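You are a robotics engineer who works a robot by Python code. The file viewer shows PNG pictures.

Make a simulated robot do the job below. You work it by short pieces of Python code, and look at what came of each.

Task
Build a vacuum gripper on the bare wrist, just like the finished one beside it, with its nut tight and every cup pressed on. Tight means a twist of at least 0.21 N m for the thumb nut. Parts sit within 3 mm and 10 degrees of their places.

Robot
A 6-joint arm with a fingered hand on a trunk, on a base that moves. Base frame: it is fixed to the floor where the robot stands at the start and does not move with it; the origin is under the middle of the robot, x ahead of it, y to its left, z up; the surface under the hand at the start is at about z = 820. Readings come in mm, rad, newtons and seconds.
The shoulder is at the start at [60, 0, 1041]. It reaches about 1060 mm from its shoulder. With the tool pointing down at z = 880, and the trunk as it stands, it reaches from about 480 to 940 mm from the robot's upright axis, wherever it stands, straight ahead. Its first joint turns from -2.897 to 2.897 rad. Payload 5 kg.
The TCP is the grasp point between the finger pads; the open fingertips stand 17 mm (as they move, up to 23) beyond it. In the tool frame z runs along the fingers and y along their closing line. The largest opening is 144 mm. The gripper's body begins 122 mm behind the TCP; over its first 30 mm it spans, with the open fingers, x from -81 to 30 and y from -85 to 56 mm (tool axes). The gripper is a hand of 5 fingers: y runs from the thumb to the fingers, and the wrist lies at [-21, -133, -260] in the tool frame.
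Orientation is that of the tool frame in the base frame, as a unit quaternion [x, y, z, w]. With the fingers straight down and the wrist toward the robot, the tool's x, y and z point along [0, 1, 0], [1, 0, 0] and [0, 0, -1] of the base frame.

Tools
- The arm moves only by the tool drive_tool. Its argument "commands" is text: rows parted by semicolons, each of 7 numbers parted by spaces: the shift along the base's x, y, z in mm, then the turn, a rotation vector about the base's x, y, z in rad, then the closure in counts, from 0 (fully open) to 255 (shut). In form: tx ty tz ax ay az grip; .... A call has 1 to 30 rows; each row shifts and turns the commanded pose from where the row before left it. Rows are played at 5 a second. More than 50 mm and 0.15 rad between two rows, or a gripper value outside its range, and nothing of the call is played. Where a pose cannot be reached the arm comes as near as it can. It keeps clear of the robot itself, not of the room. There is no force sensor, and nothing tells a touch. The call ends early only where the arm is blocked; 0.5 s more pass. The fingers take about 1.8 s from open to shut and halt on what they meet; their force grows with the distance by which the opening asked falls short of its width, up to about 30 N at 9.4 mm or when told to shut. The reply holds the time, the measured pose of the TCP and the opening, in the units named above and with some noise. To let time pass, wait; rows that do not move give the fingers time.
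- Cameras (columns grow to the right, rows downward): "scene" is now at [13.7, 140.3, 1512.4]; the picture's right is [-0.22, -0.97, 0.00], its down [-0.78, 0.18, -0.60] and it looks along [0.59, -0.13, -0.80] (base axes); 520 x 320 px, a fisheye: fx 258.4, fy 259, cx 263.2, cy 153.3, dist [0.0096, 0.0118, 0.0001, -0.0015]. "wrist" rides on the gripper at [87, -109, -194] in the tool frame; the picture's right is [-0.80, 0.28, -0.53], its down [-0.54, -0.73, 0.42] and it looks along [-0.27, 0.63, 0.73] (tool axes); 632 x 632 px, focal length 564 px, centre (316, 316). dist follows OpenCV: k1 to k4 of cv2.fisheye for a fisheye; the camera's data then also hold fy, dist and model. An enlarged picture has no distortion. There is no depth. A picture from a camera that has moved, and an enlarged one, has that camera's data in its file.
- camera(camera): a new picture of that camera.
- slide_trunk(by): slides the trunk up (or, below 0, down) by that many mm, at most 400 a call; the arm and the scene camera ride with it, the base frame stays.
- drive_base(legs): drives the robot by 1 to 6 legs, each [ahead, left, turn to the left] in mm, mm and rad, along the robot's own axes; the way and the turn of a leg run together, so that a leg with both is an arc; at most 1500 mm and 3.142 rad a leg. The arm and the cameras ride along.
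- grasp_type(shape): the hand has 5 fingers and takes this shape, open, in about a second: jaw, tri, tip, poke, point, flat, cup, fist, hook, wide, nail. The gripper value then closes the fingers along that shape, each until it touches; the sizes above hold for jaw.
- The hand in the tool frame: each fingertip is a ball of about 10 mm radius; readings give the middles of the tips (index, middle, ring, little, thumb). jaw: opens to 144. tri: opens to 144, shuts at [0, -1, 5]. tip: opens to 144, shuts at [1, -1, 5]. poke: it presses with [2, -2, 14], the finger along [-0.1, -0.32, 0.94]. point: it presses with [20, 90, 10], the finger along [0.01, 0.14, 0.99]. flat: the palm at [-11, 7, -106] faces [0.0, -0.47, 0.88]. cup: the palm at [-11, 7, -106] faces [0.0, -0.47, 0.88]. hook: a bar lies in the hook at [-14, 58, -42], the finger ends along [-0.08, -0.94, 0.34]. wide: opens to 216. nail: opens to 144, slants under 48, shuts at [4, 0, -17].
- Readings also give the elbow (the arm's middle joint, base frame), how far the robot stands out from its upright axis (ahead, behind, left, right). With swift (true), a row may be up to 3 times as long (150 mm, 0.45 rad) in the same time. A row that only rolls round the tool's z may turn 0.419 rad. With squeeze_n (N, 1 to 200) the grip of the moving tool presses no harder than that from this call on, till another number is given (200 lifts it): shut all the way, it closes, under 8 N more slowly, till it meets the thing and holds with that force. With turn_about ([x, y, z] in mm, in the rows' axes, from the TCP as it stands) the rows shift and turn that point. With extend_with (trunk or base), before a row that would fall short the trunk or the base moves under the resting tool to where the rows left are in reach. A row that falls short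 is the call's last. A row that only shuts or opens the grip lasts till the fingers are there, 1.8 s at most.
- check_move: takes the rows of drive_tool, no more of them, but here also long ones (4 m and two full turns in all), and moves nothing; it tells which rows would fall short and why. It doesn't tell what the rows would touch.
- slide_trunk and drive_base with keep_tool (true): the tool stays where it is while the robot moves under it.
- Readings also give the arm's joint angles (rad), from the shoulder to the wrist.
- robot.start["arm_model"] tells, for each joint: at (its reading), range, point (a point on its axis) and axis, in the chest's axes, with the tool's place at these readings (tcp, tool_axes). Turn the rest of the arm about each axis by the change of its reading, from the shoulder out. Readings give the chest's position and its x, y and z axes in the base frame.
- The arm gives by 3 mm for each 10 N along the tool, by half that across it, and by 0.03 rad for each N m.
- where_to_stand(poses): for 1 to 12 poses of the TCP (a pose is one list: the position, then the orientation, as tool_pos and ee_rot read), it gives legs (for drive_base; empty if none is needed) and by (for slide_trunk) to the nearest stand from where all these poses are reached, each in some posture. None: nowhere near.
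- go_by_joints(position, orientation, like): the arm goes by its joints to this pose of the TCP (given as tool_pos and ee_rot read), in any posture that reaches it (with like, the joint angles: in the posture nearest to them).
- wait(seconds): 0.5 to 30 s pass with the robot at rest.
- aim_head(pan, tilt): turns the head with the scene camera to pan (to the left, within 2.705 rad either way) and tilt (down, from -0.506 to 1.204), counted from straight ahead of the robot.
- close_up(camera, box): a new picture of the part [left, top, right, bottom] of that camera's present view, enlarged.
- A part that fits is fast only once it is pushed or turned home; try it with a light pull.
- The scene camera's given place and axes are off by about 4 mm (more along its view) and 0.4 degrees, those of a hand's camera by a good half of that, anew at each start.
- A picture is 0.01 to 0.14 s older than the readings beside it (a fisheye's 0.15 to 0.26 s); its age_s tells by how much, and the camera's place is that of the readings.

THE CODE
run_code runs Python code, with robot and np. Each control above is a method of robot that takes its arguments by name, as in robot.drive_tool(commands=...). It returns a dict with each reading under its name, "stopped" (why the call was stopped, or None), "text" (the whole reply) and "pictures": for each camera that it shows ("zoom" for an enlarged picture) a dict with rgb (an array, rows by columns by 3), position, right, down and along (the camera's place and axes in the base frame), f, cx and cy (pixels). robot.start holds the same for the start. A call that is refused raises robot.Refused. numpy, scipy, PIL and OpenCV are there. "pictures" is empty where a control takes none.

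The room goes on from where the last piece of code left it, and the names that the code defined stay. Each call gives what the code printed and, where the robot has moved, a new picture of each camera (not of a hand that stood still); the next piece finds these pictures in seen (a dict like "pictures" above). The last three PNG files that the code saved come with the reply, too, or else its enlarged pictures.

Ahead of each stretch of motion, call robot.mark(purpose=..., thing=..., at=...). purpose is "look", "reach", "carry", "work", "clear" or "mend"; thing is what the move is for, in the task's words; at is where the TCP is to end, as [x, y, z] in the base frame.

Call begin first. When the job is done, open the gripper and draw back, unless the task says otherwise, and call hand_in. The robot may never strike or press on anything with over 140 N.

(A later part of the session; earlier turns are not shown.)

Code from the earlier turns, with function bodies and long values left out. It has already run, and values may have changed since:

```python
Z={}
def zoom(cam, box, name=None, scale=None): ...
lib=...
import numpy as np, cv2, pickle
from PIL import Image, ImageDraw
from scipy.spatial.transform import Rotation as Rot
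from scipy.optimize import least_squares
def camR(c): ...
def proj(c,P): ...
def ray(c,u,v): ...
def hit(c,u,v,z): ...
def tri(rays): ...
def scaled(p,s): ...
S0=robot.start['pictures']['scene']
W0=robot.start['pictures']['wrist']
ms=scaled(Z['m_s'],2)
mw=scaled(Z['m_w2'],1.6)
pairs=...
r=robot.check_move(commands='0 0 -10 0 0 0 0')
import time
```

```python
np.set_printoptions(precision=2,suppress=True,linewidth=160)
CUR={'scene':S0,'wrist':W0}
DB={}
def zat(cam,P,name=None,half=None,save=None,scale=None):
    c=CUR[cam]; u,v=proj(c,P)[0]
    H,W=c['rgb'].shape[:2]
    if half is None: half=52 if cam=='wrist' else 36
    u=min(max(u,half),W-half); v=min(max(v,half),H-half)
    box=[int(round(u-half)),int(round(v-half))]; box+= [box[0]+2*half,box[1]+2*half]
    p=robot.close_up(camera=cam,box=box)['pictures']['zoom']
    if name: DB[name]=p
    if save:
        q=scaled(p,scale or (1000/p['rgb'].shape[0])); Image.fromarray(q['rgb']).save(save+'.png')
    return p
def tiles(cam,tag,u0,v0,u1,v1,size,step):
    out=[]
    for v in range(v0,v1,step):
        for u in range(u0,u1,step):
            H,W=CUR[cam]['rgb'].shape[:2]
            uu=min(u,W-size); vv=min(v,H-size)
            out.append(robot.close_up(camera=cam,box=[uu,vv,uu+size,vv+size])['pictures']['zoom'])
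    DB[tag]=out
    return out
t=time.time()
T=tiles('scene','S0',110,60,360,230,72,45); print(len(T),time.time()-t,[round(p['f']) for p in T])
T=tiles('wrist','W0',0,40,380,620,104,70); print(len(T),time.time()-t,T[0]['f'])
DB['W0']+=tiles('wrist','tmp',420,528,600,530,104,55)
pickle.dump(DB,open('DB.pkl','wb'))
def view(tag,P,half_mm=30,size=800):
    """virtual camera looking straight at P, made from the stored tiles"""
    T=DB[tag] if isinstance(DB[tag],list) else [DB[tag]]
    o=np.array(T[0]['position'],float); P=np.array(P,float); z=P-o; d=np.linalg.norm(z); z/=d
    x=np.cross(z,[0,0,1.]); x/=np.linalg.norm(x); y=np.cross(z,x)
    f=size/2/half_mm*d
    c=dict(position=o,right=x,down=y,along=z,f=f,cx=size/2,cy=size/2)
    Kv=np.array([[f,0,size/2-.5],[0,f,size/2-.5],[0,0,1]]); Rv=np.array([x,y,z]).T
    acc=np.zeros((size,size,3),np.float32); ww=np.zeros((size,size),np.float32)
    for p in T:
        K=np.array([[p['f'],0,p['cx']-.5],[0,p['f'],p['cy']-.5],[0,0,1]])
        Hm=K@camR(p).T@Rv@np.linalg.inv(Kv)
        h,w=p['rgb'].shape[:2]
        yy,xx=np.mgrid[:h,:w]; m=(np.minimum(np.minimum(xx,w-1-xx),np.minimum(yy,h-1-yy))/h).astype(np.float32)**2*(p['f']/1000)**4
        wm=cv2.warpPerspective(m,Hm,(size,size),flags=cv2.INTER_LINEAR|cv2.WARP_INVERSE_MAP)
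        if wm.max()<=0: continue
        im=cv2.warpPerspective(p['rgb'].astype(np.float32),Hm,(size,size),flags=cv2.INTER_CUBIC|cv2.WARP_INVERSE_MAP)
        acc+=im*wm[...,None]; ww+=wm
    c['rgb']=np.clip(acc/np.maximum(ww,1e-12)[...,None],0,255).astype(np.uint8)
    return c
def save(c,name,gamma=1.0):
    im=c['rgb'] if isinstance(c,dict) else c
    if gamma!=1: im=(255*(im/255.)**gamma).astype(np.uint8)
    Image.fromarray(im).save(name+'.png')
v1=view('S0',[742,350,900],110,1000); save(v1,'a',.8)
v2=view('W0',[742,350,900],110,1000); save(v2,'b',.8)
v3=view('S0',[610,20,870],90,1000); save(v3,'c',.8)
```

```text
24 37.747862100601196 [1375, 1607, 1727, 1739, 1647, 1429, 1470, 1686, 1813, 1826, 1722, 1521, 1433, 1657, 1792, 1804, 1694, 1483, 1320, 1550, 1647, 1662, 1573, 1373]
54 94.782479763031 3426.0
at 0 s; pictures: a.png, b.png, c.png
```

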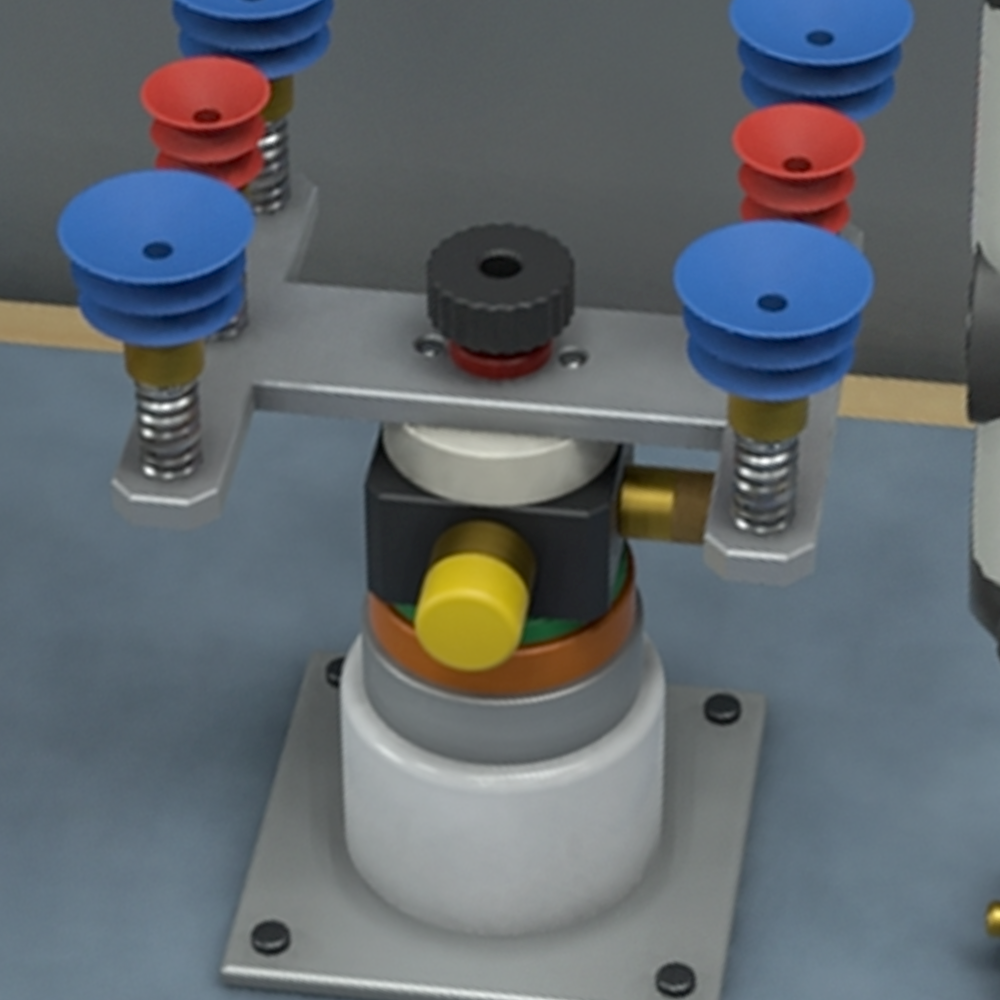

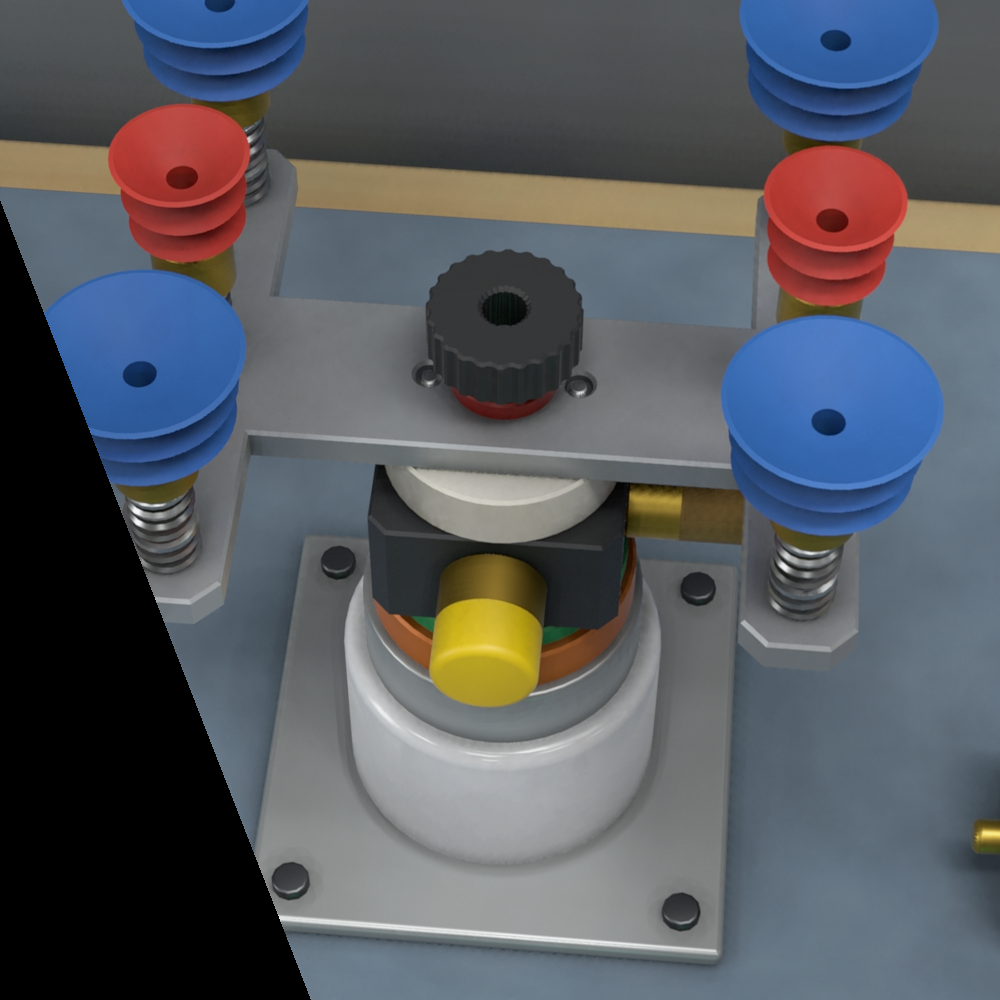

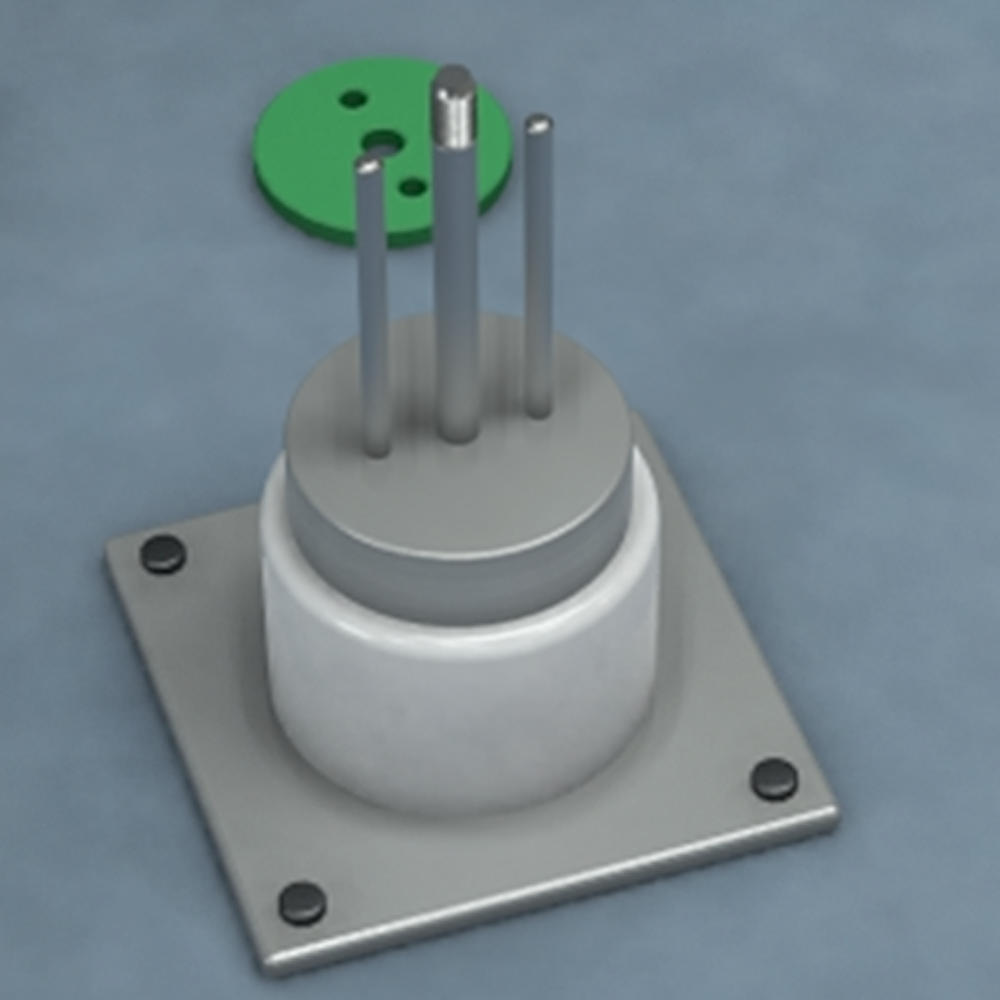

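```python
v1=view('S0',[780,130,810],150,1000); save(v1,'a',.7)
v2=view('W0',[780,130,810],150,1000); save(v2,'b',.7)
v3=view('S0',[500,270,810],260,1200); save(v3,'c',.7)
```

```text
at 0 s; pictures: a.png, b.png, c.png
```

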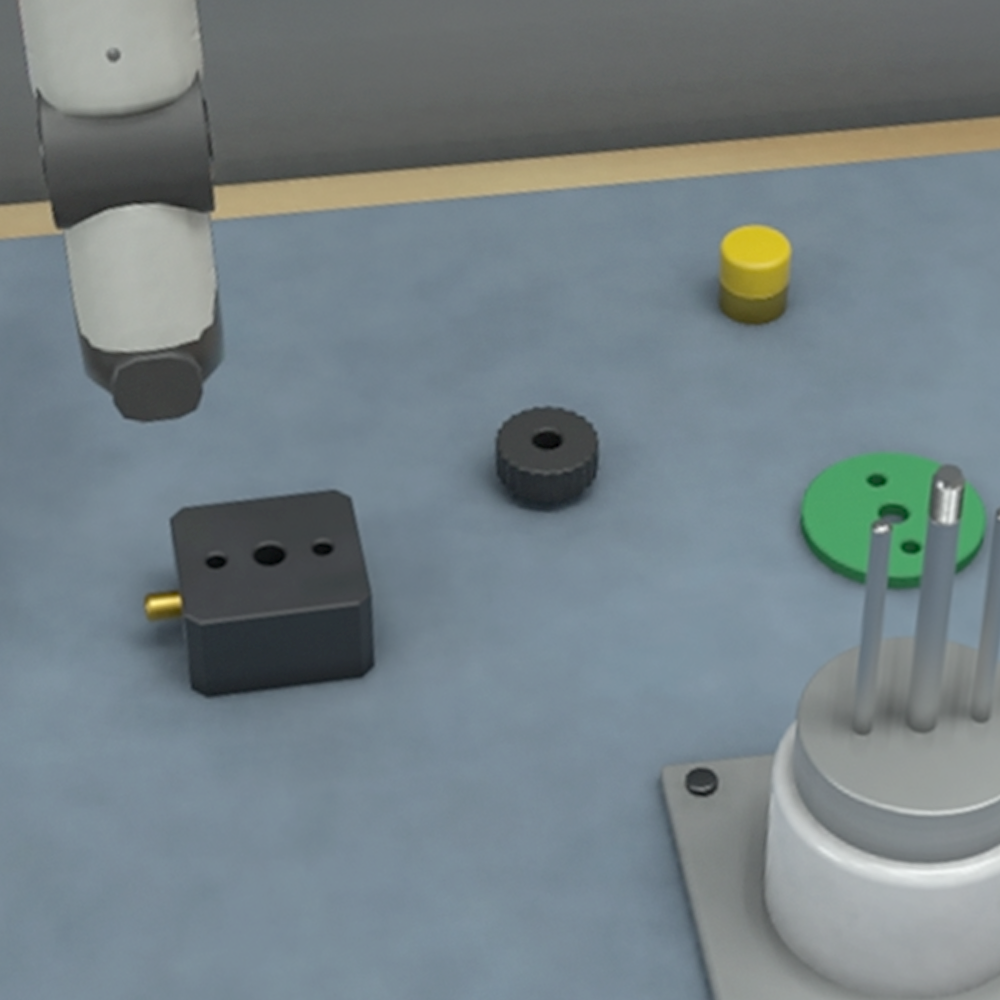

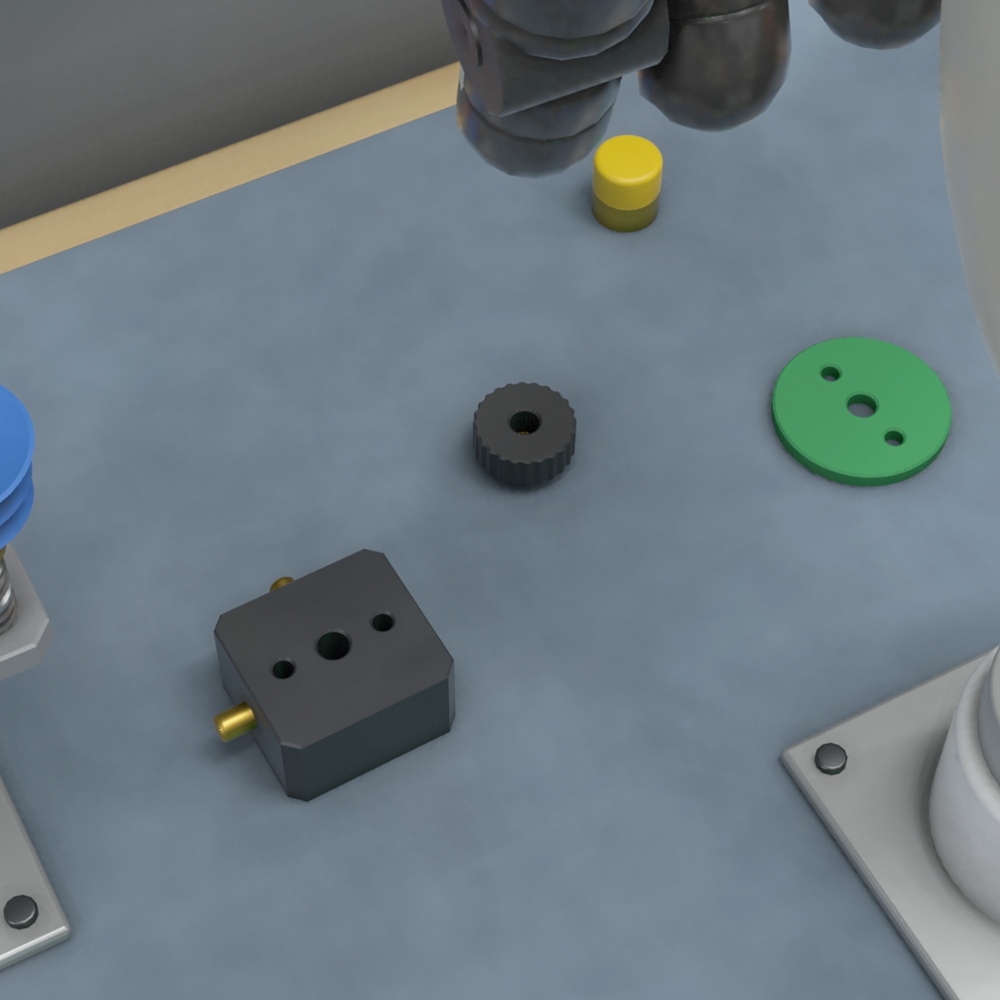

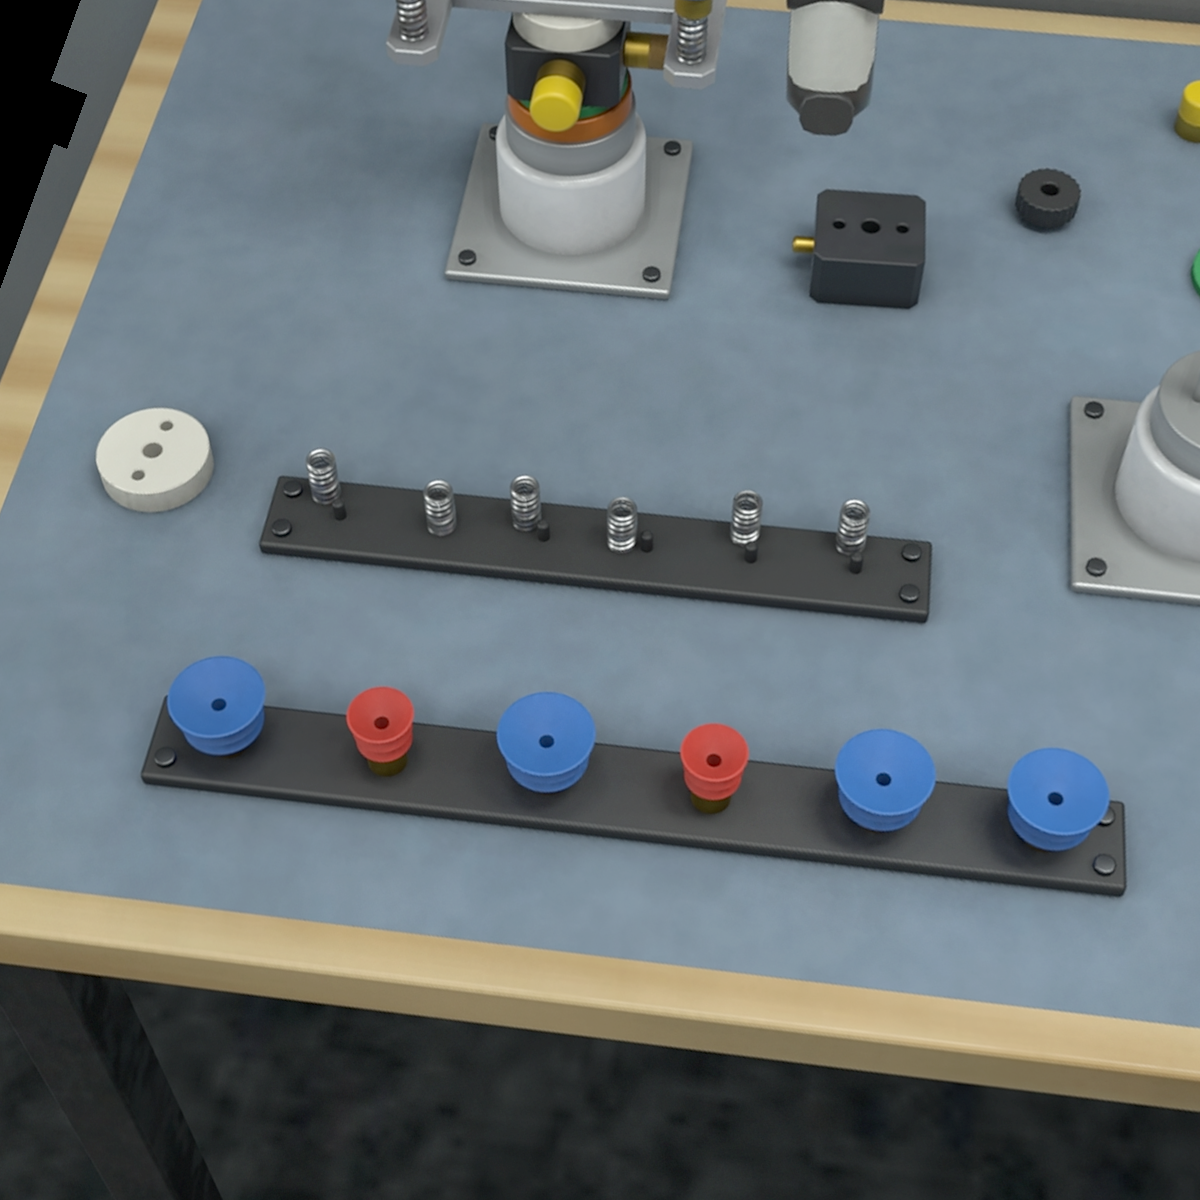

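```python
lib2 = r'''
from scipy.ndimage import map_coordinates, gaussian_filter, gaussian_filter1d
def tl(tag):
    T=DB[tag] if isinstance(tag,str) else tag
    return T if isinstance(T,list) else [T]
def rect(tag,P,half=20,size=300,ex=(0,-1,0),ey=(-1,0,0),corr=None):
    """picture of the plane through P; columns along ex, rows along ey"""
    P=np.array(P,float); ex=np.array(ex,float); ey=np.array(ey,float); s=2*half/size
    acc=np.zeros((size,size,3),np.float32); ww=np.zeros((size,size),np.float32)
    for p in tl(tag):
        if corr: p=corr(p)
        K=np.array([[p['f'],0,p['cx']-.5],[0,p['f'],p['cy']-.5],[0,0,1]])
        A=np.array([ex*s,ey*s,P-(ex+ey)*s*(size/2-.5)-p['position']]).T
        Hm=K@camR(p).T@A
        h,w=p['rgb'].shape[:2]
        yy,xx=np.mgrid[:h,:w]; m=(np.minimum(np.minimum(xx,w-1-xx),np.minimum(yy,h-1-yy))/h).astype(np.float32)**2*(p['f']/1000)**4
        wm=cv2.warpPerspective(m,Hm,(size,size),flags=cv2.INTER_LINEAR|cv2.WARP_INVERSE_MAP)
        if wm.max()<=0: continue
        im=cv2.warpPerspective(p['rgb'].astype(np.float32),Hm,(size,size),flags=cv2.INTER_CUBIC|cv2.WARP_INVERSE_MAP)
        acc+=im*wm[...,None]; ww+=wm
    return np.clip(acc/np.maximum(ww,1e-12)[...,None],0,255).astype(np.float32)
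def fitc(tag,P,r,pol=0,band=None,ang=(0,360),ex=(0,-1,0),ey=(-1,0,0),fixr=False,corr=None,sig=0.2,size=240):
    """fit a circle on the plane through P. pol=+1: brighter outside, -1: darker outside, 0: colour edge"""
    P=np.array(P,float); ex=np.array(ex,float); ey=np.array(ey,float)
    band=band or max(1.2,0.3*r); half=r+band+2; s=2*half/size
    im=rect(tag,P,half,size,ex,ey,corr); g=np.sqrt(im+4)
    g=gaussian_filter(g,(sig/s,sig/s,0))
    c=np.zeros(2); rr=r
    th=np.radians(np.arange(ang[0],ang[1],3.) if np.ndim(ang)==1 else np.concatenate([np.arange(a,b,3.) for a,b in ang]))
    for it,b in enumerate([band,band*.6,min(band*.4,.8)]):
        ts=np.linspace(max(rr-b,0.2),rr+b,81)
        X=c[0]+np.cos(th)[:,None]*ts; Y=c[1]+np.sin(th)[:,None]*ts
        pr=np.stack([map_coordinates(g[...,k],[Y/s+size/2-.5,X/s+size/2-.5],order=1,mode='nearest') for k in range(3)],-1)
        d=np.gradient(pr,axis=1)
        sc=np.linalg.norm(d,axis=2) if pol==0 else pol*d.sum(2)
        k=sc.argmax(1); w=sc.max(1); w=np.clip(w/np.median(w),0,1)*((k>0)&(k<80))
        px=X[np.arange(len(th)),k]; py=Y[np.arange(len(th)),k]
        f=lambda q:(np.hypot(px-q[0],py-q[1])-(r if fixr else q[2]))*w
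        o=least_squares(f,[c[0],c[1],rr],loss='cauchy',f_scale=max(0.1,b*.12)); c=o.x[:2]; rr=r if fixr else o.x[2]
    vis=(255*(im/255)**.6).astype(np.uint8).copy()
    for x,y,q in zip(px,py,w):
        if q>0: cv2.circle(vis,(int(x/s+size/2),int(y/s+size/2)),1,(255,255,0),-1)
    cv2.circle(vis,(int((c[0]/s+size/2-.5)*16),int((c[1]/s+size/2-.5)*16)),int(rr/s*16),(255,0,255),1,cv2.LINE_AA,4)
    return P+ex*c[0]+ey*c[1],rr,vis
def sheet(ims,name,cols=6,labels=None):
    h,w=ims[0].shape[:2]; rows=-(-len(ims)//cols); out=np.zeros((rows*h,min(cols,len(ims))*w,3),np.uint8)
    for i,im in enumerate(ims):
        im=np.ascontiguousarray(im.astype(np.uint8))
        if labels: cv2.putText(im,labels[i],(3,14),0,.45,(255,255,255),1,cv2.LINE_AA)
        out[i//cols*h:i//cols*h+h,i%cols*w:i%cols*w+w]=im
    Image.fromarray(out).save(name+'.png')
'''
open('lib2.py','w').write(lib2); exec(lib2)
F={}
for k,(a,b) in pairs.items(): F[k]=tri([ray(ms,*a),ray(mw,*b)])[0]
pp={'blk_c':((269,553),(334,645)),'blk_l':((216,560),(283,668)),'blk_r':((323,547),(383,621)),'lnut':((547,439),(525,421)),'lplug':((755,247),(628,160)),'g_f':((877,479),(830,373)),'g_n':((911,546),(894,437)),'b_fl':((702,781),(830,758))}
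for k,(a,b) in pp.items():
    F[k],e=tri([ray(v1,*a),ray(v2,*b)]); print(k,F[k],e)
F['b_nl']=hit(v3,1096,566,805); F['r_fr']=hit(v3,911,550,805); F['r_nr']=hit(v3,909,592,805)
fa=scaled(Z['a'],2)
for k,(u,v) in {'fr_c':(394,636),'fr_l':(369,653),'fr_r':(419,622)}.items(): F[k]=hit(fa,u,v,805)
ims=[];lab=[]
for k in ['b_nl','r_fr','r_nr','fr_c','fr_l','fr_r']:
    for tg in ['S0','W0']:
        ims.append(255*(rect(tg,F[k],20,240)/255)**.6); lab.append(k+tg)
sheet(ims,'a',6,lab)
```

```text
blk_c [734.88 196.34 831.93] [0.4, 0.4]
blk_l [733.74 211.53 830.41] [0.36, 0.36]
blk_r [737.99 181.   831.18] [0.41, 0.41]
lnut [798.95 115.07 818.1 ] [0.65, 0.65]
lplug [882.18  46.88 825.53] [0.67, 0.67]
g_f [790.58  15.44 807.79] [0.26, 0.26]
g_n [760.47   8.19 808.16] [0.26, 0.26]
b_fl [664.71  75.81 810.  ] [0.08, 0.08]
at 0 s; pictures: a.png
```

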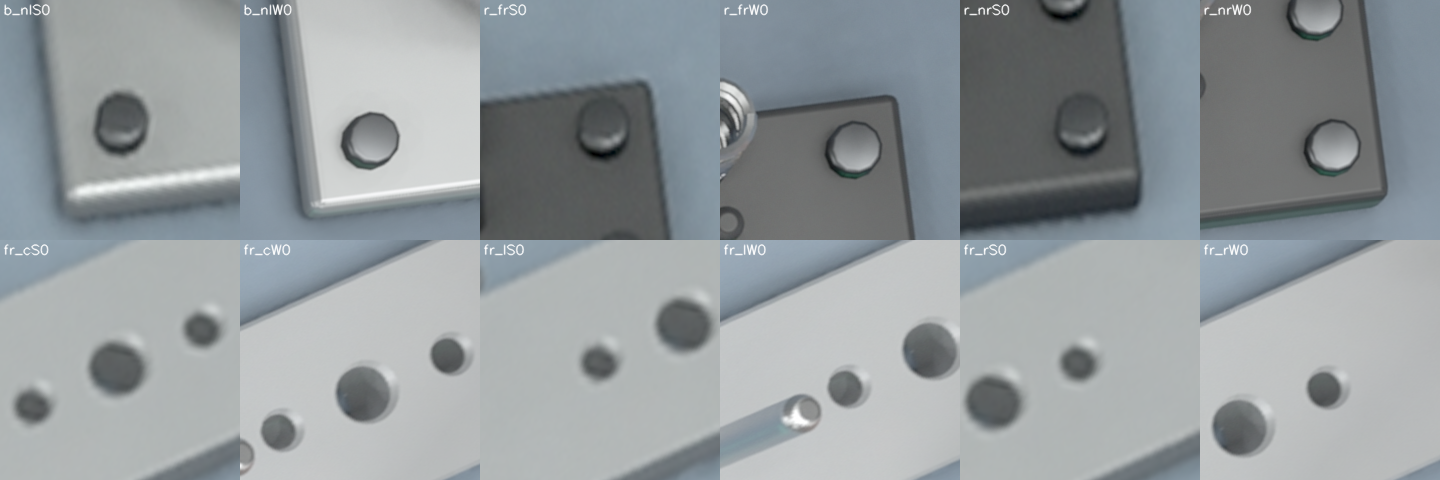

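```python
OBS={}
def addobs(tag,name,P,sig=0.2):
    c=tl(tag)[0]; d=np.array(P)-c['position']; OBS[(tag,name)]=(camR(c).T@(d/np.linalg.norm(d)),sig)
for k in ['b_nl','r_fr','r_nr']: F[k]=F[k]+np.array([-2.5,0,0]); F[k][2]=808.5; 
F['b_nl']=hit(v3,1096,566,810); F['r_fr']=hit(v3,911,550,809); F['r_nr']=hit(v3,909,592,809)
for k,(u,v) in {'fr_c':(394,636),'fr_l':(369,653),'fr_r':(419,622)}.items(): F[k]=hit(fa,u,v,816)
spec={'scr_nl':(4.3,1),'scr_nr':(4.3,1),'scr_fr':(4.3,1),'b_fl':(4.3,1),'b_nl':(4.3,1),'c_nl':(3,1),'c_ml':(3,1),'c_fl':(3,1),'c_nr':(3,1),'c_mr':(3,1),'c_fr':(3,1),
'blk_c':(4.6,1),'blk_l':(3,1),'blk_r':(3,1),'lnut':(4.2,1),'nut':(4.2,1),'g_f':(3,1),'g_n':(3,1),'fr_c':(4.6,1),'fr_l':(3,1),'fr_r':(3,1)}
ims=[];lab=[];res={}
for k,(r,pol) in spec.items():
    for tg in ['S0','W0']:
        P,rr,vis=fitc(tg,F[k],r,pol,band=2.0,size=160); res[(tg,k)]=P; ims.append(vis); lab.append(k+tg+' %.1f'%rr)
sheet(ims,'a',8,lab)
```

```text
at 0 s; pictures: a.png
```

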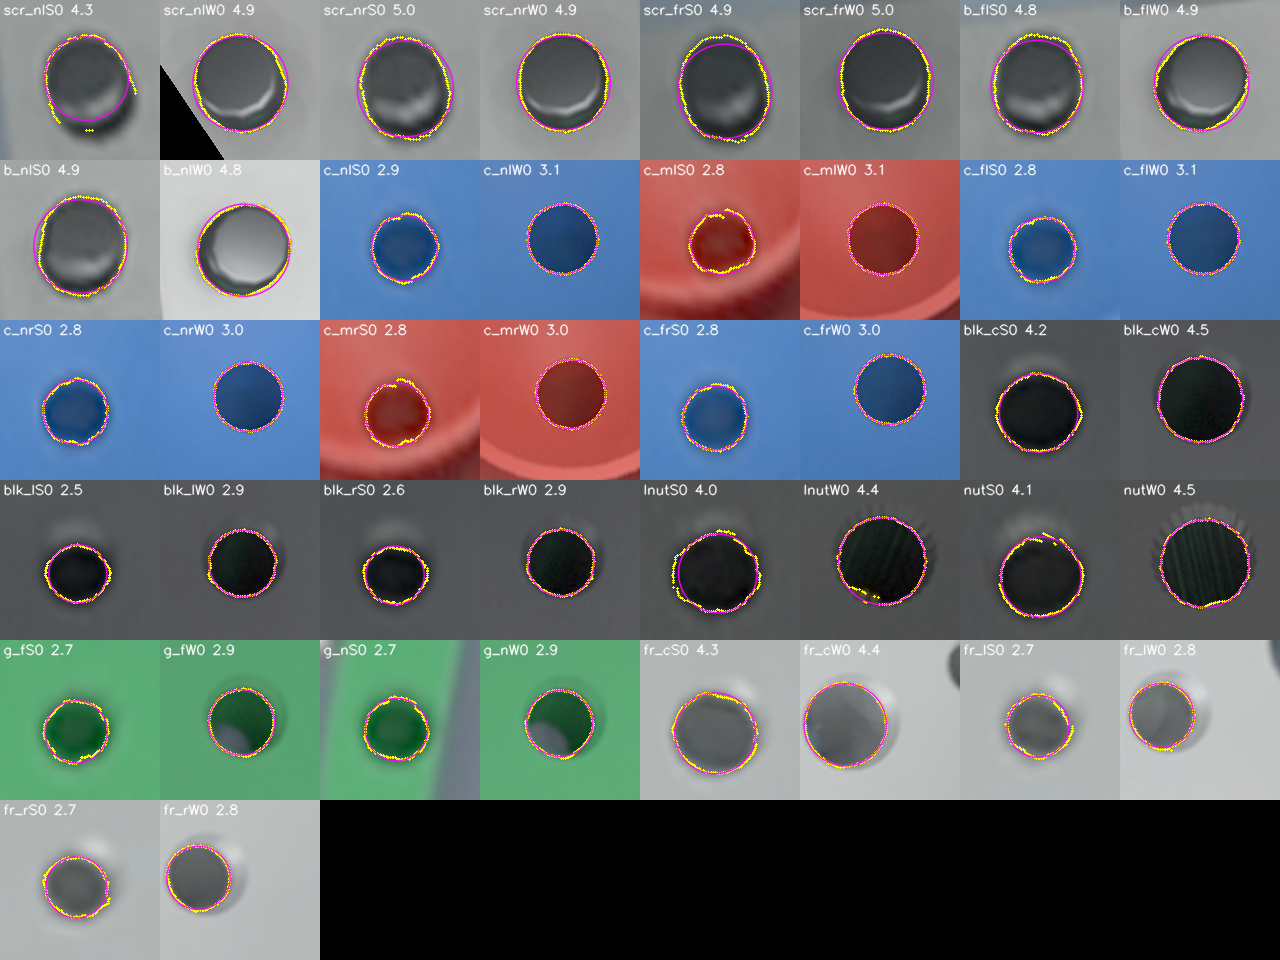

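```python
lib3 = r'''
def fitblob(tag,P,half=8,size=160,corr=None):
    P=np.array(P,float); im=rect(tag,P,half,size,corr=corr); s=2*half/size
    g=gaussian_filter(im.mean(2),1.5); yy,xx=np.mgrid[:size,:size]; R=np.hypot(xx-size/2,yy-size/2)*s
    bg=np.median(g[(R>6.3)&(R<7.8)]); fg=np.percentile(g[R<5.5],15)
    m=((g<(bg+fg)/2)&(R<7)).astype(np.uint8)
    n,l,st,ce=cv2.connectedComponentsWithStats(m); k=1+st[1:,4].argmax()
    h=cv2.convexHull(np.argwhere(l==k)[:,::-1].astype(np.int32)); M=cv2.moments(h); cx,cy=M['m10']/M['m00'],M['m01']/M['m00']
    vis=(255*(im/255)**.6).astype(np.uint8).copy(); cv2.polylines(vis,[h],True,(255,0,255))
    return P+np.array([0,-1,0])*(cx+.5-size/2)*s+np.array([-1,0,0])*(cy+.5-size/2)*s,np.sqrt(M['m00']/np.pi)*s,vis
CAL={'S':np.zeros(6),'W':np.zeros(6)}; PER={}
def cpose(c,d,e=None):
    R=camR(c); q=d if e is None else d+e
    return np.array(c['position'])+R@q[:3], R@Rot.from_rotvec(q[3:]*1e-3).as_matrix()
def corrf(kind,tag=None):
    def f(c):
        o,R=cpose(c,CAL[kind],PER.get(tag)); q=dict(c); q['position']=o; q['right'],q['down'],q['along']=R.T; return q
    return f
def ba(groups=(),extra=None,pern=(0.3,0.7),verbose=True):
    names=sorted({k[1] for k in OBS if sum(1 for j in OBS if j[1]==k[1])>=2}); tags=sorted({k[0] for k in OBS if k[1] in names})
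    ix={n:i for i,n in enumerate(names)}; nt=len(tags); c0={t:tl(t)[0] for t in tags}
    R0={t:camR(c0[t]) for t in tags}
    ob=[(t,ix[n],d,s) for (t,n),(d,s) in OBS.items() if n in ix]
    ti=np.array([tags.index(o[0]) for o in ob]); pi=np.array([o[1] for o in ob]); D=np.array([o[2] for o in ob]); SG=np.array([o[3] for o in ob])
    x0=np.concatenate([CAL['S'],CAL['W']]+[PER.get(t,np.zeros(6)) for t in tags]+[F[n] for n in names])
    RR=np.array([R0[t] for t in tags]); OO=np.array([c0[t]['position'] for t in tags]); kind=np.array([0 if t[0]=='S' else 1 for t in tags])
    def obsres(x):
        q=x[:12].reshape(2,6)[kind]+x[12:12+6*nt].reshape(nt,6); P=x[12+6*nt:].reshape(-1,3)
        o=OO+np.einsum('tij,tj->ti',RR,q[:,:3]); R=RR@Rot.from_rotvec(q[:,3:]*1e-3).as_matrix()
        d=np.einsum('nij,nj->ni',R[ti],D); return np.cross(P[pi]-o[ti],d),P
    def f(x):
        e,P=obsres(x); r=[(e/SG[:,None]).ravel()]
        r=[r[0]/(1+(r[0]/3)**2)**.25]
        r.append(x[:6]/[3,3,5,5,5,5]); r.append(x[6:12]/[1.8,1.8,2.5,3,3,3])
        r.append((x[12:12+6*nt].reshape(nt,6)/([pern[0]]*3+[pern[1]]*3)).ravel())
        for g in groups:
            z=np.array([P[ix[n],2] for n in g if n in ix])
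            if len(z)>1: r.append((z-z.mean())/0.1)
        if extra: r.append(extra({n:P[i] for n,i in ix.items()}))
        return np.concatenate(r)
    o=least_squares(f,x0,x_scale='jac'); x=o.x
    CAL['S']=x[:6]; CAL['W']=x[6:12]
    for i,t in enumerate(tags): PER[t]=x[12+6*i:18+6*i]
    e,P=obsres(x)
    for n,i in ix.items(): F[n]=P[i].copy()
    C=np.linalg.pinv(o.jac.T@o.jac); sd=np.sqrt(np.diag(C))
    if verbose:
        print('S',CAL['S'],'+-',sd[:6]); print('W',CAL['W'],'+-',sd[6:12]); print('cost',o.cost,'n',len(ob))
        for t in tags: print(t,PER[t],'rms %.2f'%np.sqrt((e[ti==tags.index(t)]**2).sum(1).mean()))
        if verbose>1:
            for n,i in ix.items(): print(n,P[i],sd[12+6*nt+3*i:15+6*nt+3*i],np.linalg.norm(e[pi==i],axis=1))
'''
open('lib3.py','w').write(lib3); exec(lib3)
for k in spec:
    for tg in ['S0','W0']:
        P=res[(tg,k)]
        if spec[k][0]==4.3: P=fitblob(tg,P)[0]
        addobs(tg,k,P,0.25 if tg=='S0' else 0.12)
GR=[['scr_nl','scr_nr','scr_fr','b_fl','b_nl','b_nr','b_fr'],['c_nl','c_fl','c_nr','c_fr'],['c_ml','c_mr'],['blk_l','blk_r','blk_c'],['g_f','g_n'],['fr_c','fr_l','fr_r']]
ba(GR,verbose=2)
```

```text
S [ 1.14 -0.71  1.12  1.29 -4.03  4.85] +- [2.39 2.22 3.65 2.38 2.47 2.35]
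W [-0.45 -0.09 -0.42 -1.04  0.77 -1.13] +- [1.59 1.73 2.33 2.51 2.31 2.3 ]
cost 2.0195001982826097 n 42
S0 [ 0.01 -0.01  0.    0.03 -0.08  0.1 ] rms 0.06
W0 [-0.01 -0.   -0.01 -0.06  0.04 -0.06] rms 0.01
b_fl [659.58  78.35 818.76] [4.47 2.85 6.41] [0.06 0.01]
b_nl [569.35  66.97 818.76] [3.67 2.86 6.41] [0.08 0.02]
blk_c [728.32 197.27 841.28] [5.08 2.31 6.23] [0.05 0.01]
blk_l [725.92 212.24 841.28] [5.05 2.27 6.23] [0.03 0.01]
blk_r [730.66 182.32 841.28] [5.1  2.35 6.23] [0.1  0.02]
c_fl [ 770.88  412.83 1007.41] [5.33 2.81 4.55] [0.1  0.02]
c_fr [ 786.07  292.68 1007.41] [5.45 2.23 4.55] [0.02 0.01]
c_ml [ 723.57  406.72 1007.57] [4.86 2.73 4.58] [0.07 0.02]
c_mr [ 738.76  286.67 1007.57] [4.99 2.16 4.57] [0.03 0.01]
c_nl [ 676.55  400.74 1007.41] [4.39 2.64 4.55] [0.05 0.01]
c_nr [ 691.79  280.69 1007.42] [4.51 2.09 4.55] [0.11 0.02]
fr_c [ 633.88 -275.46  817.29] [4.53 6.16 6.67] [0.01 0.  ]
fr_l [ 627.66 -261.62  817.29] [4.46 6.01 6.67] [0.06 0.01]
fr_r [ 640.11 -289.28  817.29] [4.6  6.31 6.67] [0.02 0.01]
g_f [783.9   18.66 816.24] [5.76 3.44 6.6 ] [0.03 0.01]
g_n [754.41  11.48 816.25] [5.46 3.46 6.6 ] [0.08 0.02]
lnut [791.46 117.09 827.35] [5.81 2.75 6.5 ] [0.09 0.02]
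nut [731.64 346.83 975.72] [4.99 2.39 4.91] [0.05 0.01]
scr_fr [783.49 307.89 818.76] [5.67 2.43 6.41] [0.04 0.01]
scr_nl [681.61 386.53 818.76] [4.66 2.7  6.41] [0.03 0.01]
scr_nr [693.09 296.29 818.76] [4.76 2.29 6.41] [0.07 0.02]
at 0 s; pictures: none, as the robot has not moved
```

```python
def extra(P):
    d=lambda a,b:np.linalg.norm(P[a]-P[b])
    return np.array([(d('c_nl','c_nr')-120)/.15,(d('c_fl','c_fr')-120)/.15,(d('scr_nl','scr_nr')-90)/.2,(d('scr_fr','scr_nr')-90)/.2,(d('b_nl','b_fl')-90)/.2])
ba(GR,extra,verbose=2)
def CV(tag):
    f=corrf(tag[0],tag); return [f(p) for p in tl(tag)]
def cview(tag,P,half,size=900): return view2(CV(tag),P,half,size)
def view2(T,P,half,size=900):
    DB['_t']=T; c=view('_t',P,half,size); del DB['_t']; return c
def drawc(c,im,P,r,col=(255,0,255),n=(0,0,1),step=4):
    n=np.array(n,float); n/=np.linalg.norm(n); a=np.cross(n,[1,0,0.]) if abs(n[0])<.9 else np.cross(n,[0,1,0.]); a/=np.linalg.norm(a); b=np.cross(n,a)
    th=np.radians(np.arange(0,360,step)); uv=proj(c,np.array(P)+r*(np.outer(np.cos(th),a)+np.outer(np.sin(th),b)))
    for u,v in uv: cv2.circle(im,(int((u-.5)*16),int((v-.5)*16)),12,col,-1,cv2.LINE_AA,4)
def drawp(c,im,P,col=(0,255,255),r=3):
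    for u,v in proj(c,P): cv2.circle(im,(int((u-.5)*16),int((v-.5)*16)),r*16,col,1,cv2.LINE_AA,4)
def drawl(c,im,P,col=(0,255,255),closed=False):
    uv=proj(c,P); cv2.polylines(im,[((uv-.5)*16).astype(np.int32)],closed,col,1,cv2.LINE_AA,4)
def gam(c,g=.7): 
    im=c['rgb'] if isinstance(c,dict) else c
    return (255*(im/255.)**g).astype(np.uint8).copy()
M=(F['scr_nl']+F['scr_fr'])/2; print(M,(F['c_nl']+F['c_fr'])/2,F['nut'])
vm=cview('W0',[M[0],M[1],930],80,1000); save(vm,'a',.7)
yaw=np.arctan2(*(F['scr_fr']-F['scr_nr'])[1::-1]); print(np.degrees(yaw),np.degrees(np.arctan2(*(F['b_fl']-F['b_nl'])[1::-1])))
EX=np.array([np.cos(yaw),np.sin(yaw),0]); EY=np.array([-np.sin(yaw),np.cos(yaw),0]); EZ=np.array([0,0,1.])
B=(F['b_fl']+F['b_nl'])/2-45*EY; print(B)
vb=cview('S0',[B[0],B[1],900],80,1000); save(vb,'b',.7)
```

```text
S [ 0.05 -1.81  3.74  0.93 -4.59  4.66] +- [1.9  1.8  2.46 2.22 2.37 2.33]
W [-0.39  0.47 -1.05 -2.04  0.16 -1.35] +- [1.59 1.59 2.25 2.26 2.13 2.27]
cost 2.7828374360239287 n 42
S0 [ 0.   -0.02  0.01  0.02 -0.09  0.09] rms 0.06
W0 [-0.01  0.01 -0.02 -0.11  0.01 -0.07] rms 0.01
b_fl [655.43  80.11 824.25] [2.25 2.23 2.34] [0.04 0.01]
b_nl [566.14  68.81 824.25] [2.23 2.17 2.34] [0.05 0.01]
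blk_c [723.52 197.84 846.47] [2.23 2.22 2.42] [0.04 0.01]
blk_l [721.15 212.65 846.47] [2.23 2.21 2.42] [0.02 0.  ]
blk_r [725.84 183.03 846.47] [2.24 2.23 2.42] [0.09 0.02]
c_fl [ 766.24  411.35 1010.53] [2.14 2.15 2.21] [0.06 0.01]
c_fr [ 781.26  292.3  1010.54] [2.13 2.15 2.21] [0.03 0.01]
c_ml [ 719.35  405.3  1010.75] [2.17 2.11 2.32] [0.06 0.01]
c_mr [ 734.38  286.35 1010.75] [2.16 2.09 2.32] [0.01 0.  ]
c_nl [ 672.86  399.43 1010.53] [2.05 2.03 2.21] [0.05 0.02]
c_nr [ 687.94  280.41 1010.54] [2.04 2.03 2.21] [0.13 0.02]
fr_c [ 629.82 -269.86  823.1 ] [2.66 2.67 2.64] [0.01 0.  ]
fr_l [ 623.68 -256.17  823.1 ] [2.63 2.63 2.63] [0.03 0.01]
fr_r [ 635.98 -283.53  823.1 ] [2.68 2.71 2.64] [0.02 0.  ]
g_f [778.33  21.11 821.85] [2.44 2.42 2.59] [0.03 0.01]
g_n [749.17  14.   821.85] [2.4  2.39 2.59] [0.09 0.02]
lnut [785.86 118.51 832.81] [2.4  2.35 2.61] [0.1  0.02]
nut [727.23 345.94 979.27] [2.23 2.11 2.4 ] [0.04 0.01]
scr_fr [777.98 307.33 824.27] [2.28 2.29 2.34] [0.07 0.02]
scr_nl [677.26 385.18 824.25] [2.23 2.19 2.34] [0.07 0.02]
scr_nr [688.65 295.87 824.24] [2.24 2.18 2.34] [0.07 0.03]
[727.62 346.26 824.26] [ 727.06  345.86 1010.53] [727.23 345.94 979.27]
7.309059584582238 7.211864554592907
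[616.51  29.82 824.25]
at 0 s; pictures: a.png, b.png
```

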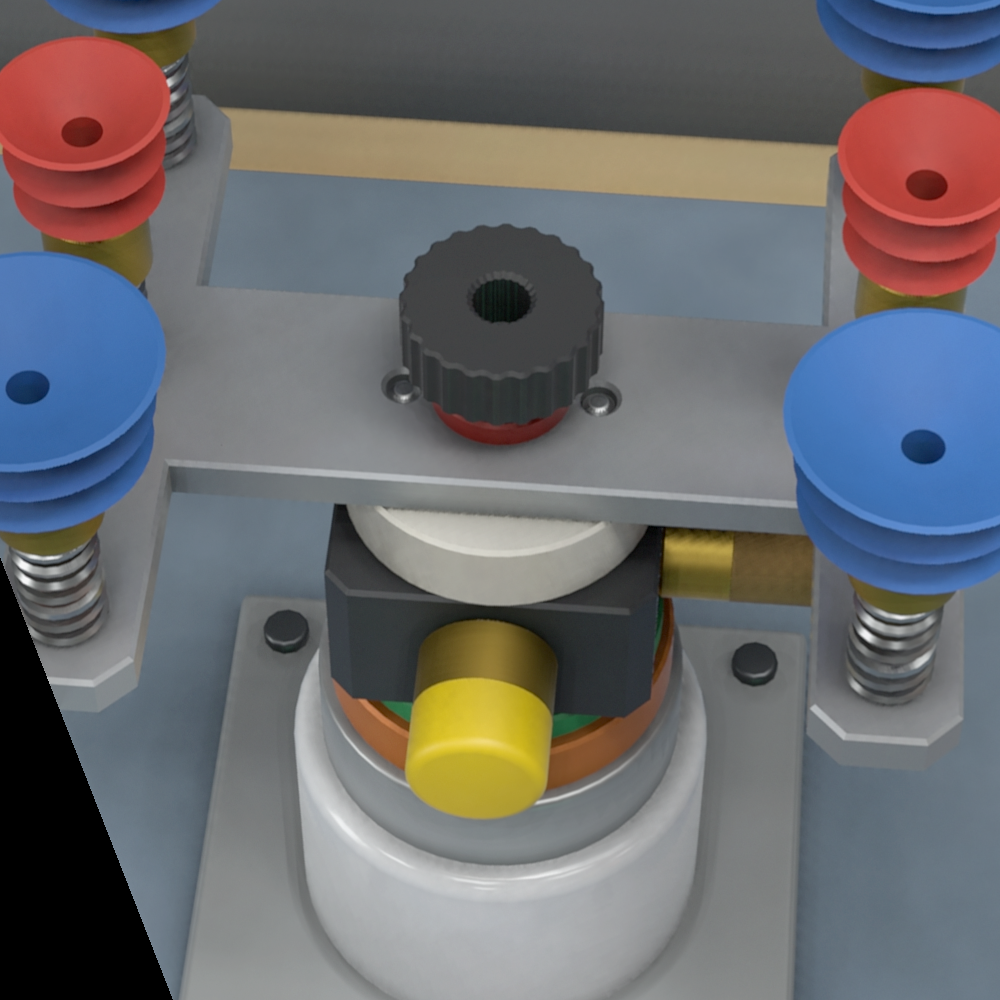

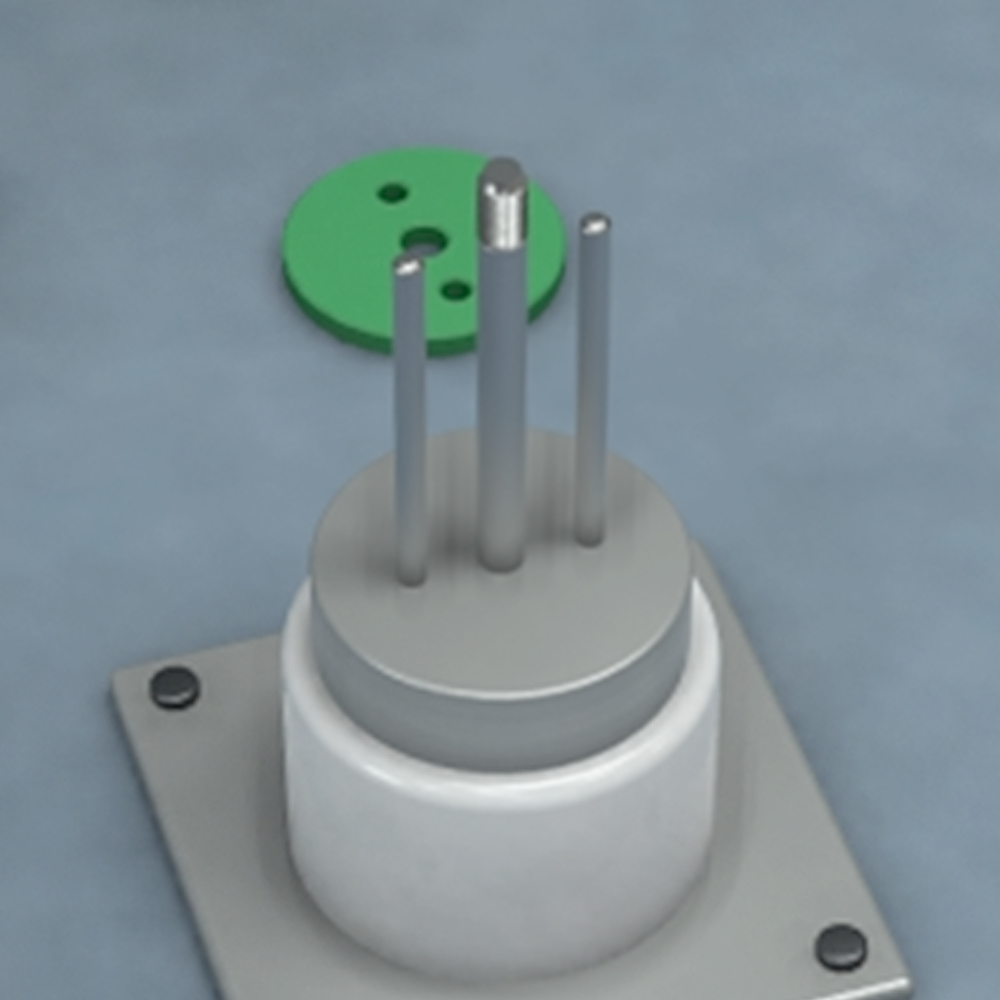

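```python
def hplane(c,u,v,P,n):
    o,d=ray(c,u,v); n=np.array(n,float); return o+d*np.dot(np.array(P)-o,n)/np.dot(d,n)
def nearz(c,u,v,A,r):
    h=c['position']-A; h[2]=0; h/=np.linalg.norm(h); return hplane(c,u,v,A+h*r,h)[2]
def loc(P,A): d=np.array(P)-A; return np.array([d@EX,d@EY,P[2]])
M=(M+F['nut'])/2
print('bare stud top',loc(hplane(vb,503,170,B,EX),B),'thread end',nearz(vb,503,248,B,4),'foot',nearz(vb,501,573,B,4))
print('pins top',loc(hplane(vb,408,262,B,EX),B),loc(hplane(vb,595,219,B,EX),B))
print('flange',nearz(vb,500,692,B,31.5),nearz(vb,500,773,B,31.5), 'dia',(693-311)*160/1000)
print('model: flange top',nearz(vm,500,795,M,31.5),'orange top',nearz(vm,500,757,M,30),'white bottom',nearz(vm,500,602,M,25),'washer bottom',nearz(vm,500,444,M,11))
print('block top edge',loc(hplane(vm,500,601,M-25*EX,EX),M),'bottom',loc(hplane(vm,600,714,M-25*EX,EX),M))
print('frame top edge',loc(hplane(vm,500,483,M-16*EX,EX),M),'bottom',loc(hplane(vm,500,511,M-16*EX,EX),M))
print('pins',loc(hplane(vm,402,386,M,EX),M),loc(hplane(vm,599,399,M,EX),M))
print('nut top near',nearz(vm,500,378,M,15),'knurl bottom',nearz(vm,500,423,M,15))
print('plug end',loc(hplane(vm,477,779,M,EY),M),'sil',loc(hplane(vm,733,565,M,EX),M))
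ims=[]
for P,h in [(F['blk_c']-[0,0,12],45),(F['lnut']-[0,0,8],25),(np.array([876,52,832]),25),((F['g_f']+F['g_n'])/2,35)]:
    for tg in ['W0','S0']: ims.append(gam(cview(tg,P,h,480),.55))
sheet(ims,'a',4)
```

```text
bare stud top [  0.    -0.47 970.31] thread end 958.1816071915647 foot 887.3548356750839
pins top [  0.    14.69 955.72] [  0.   -15.28 956.31]
flange 888.799709462133 869.7903877609849 dia 61.12
model: flange top 892.2697985312369 orange top 901.2791490125494 white bottom 937.1683816547682 washer bottom 958.6998001158952
block top edge [-25.    -1.97 937.54] bottom [-25.   -18.05 908.36]
frame top edge [-16.    -1.22 955.57] bottom [-16.    -1.22 948.55]
pins [ -0.    15.25 957.56] [  0.   -15.13 957.5 ]
nut top near 979.342128273719 knurl bottom 968.8071728831358
plug end [-44.42  -0.   916.9 ] sil [ -0.   -37.85 917.01]
at 0 s; pictures: a.png
```

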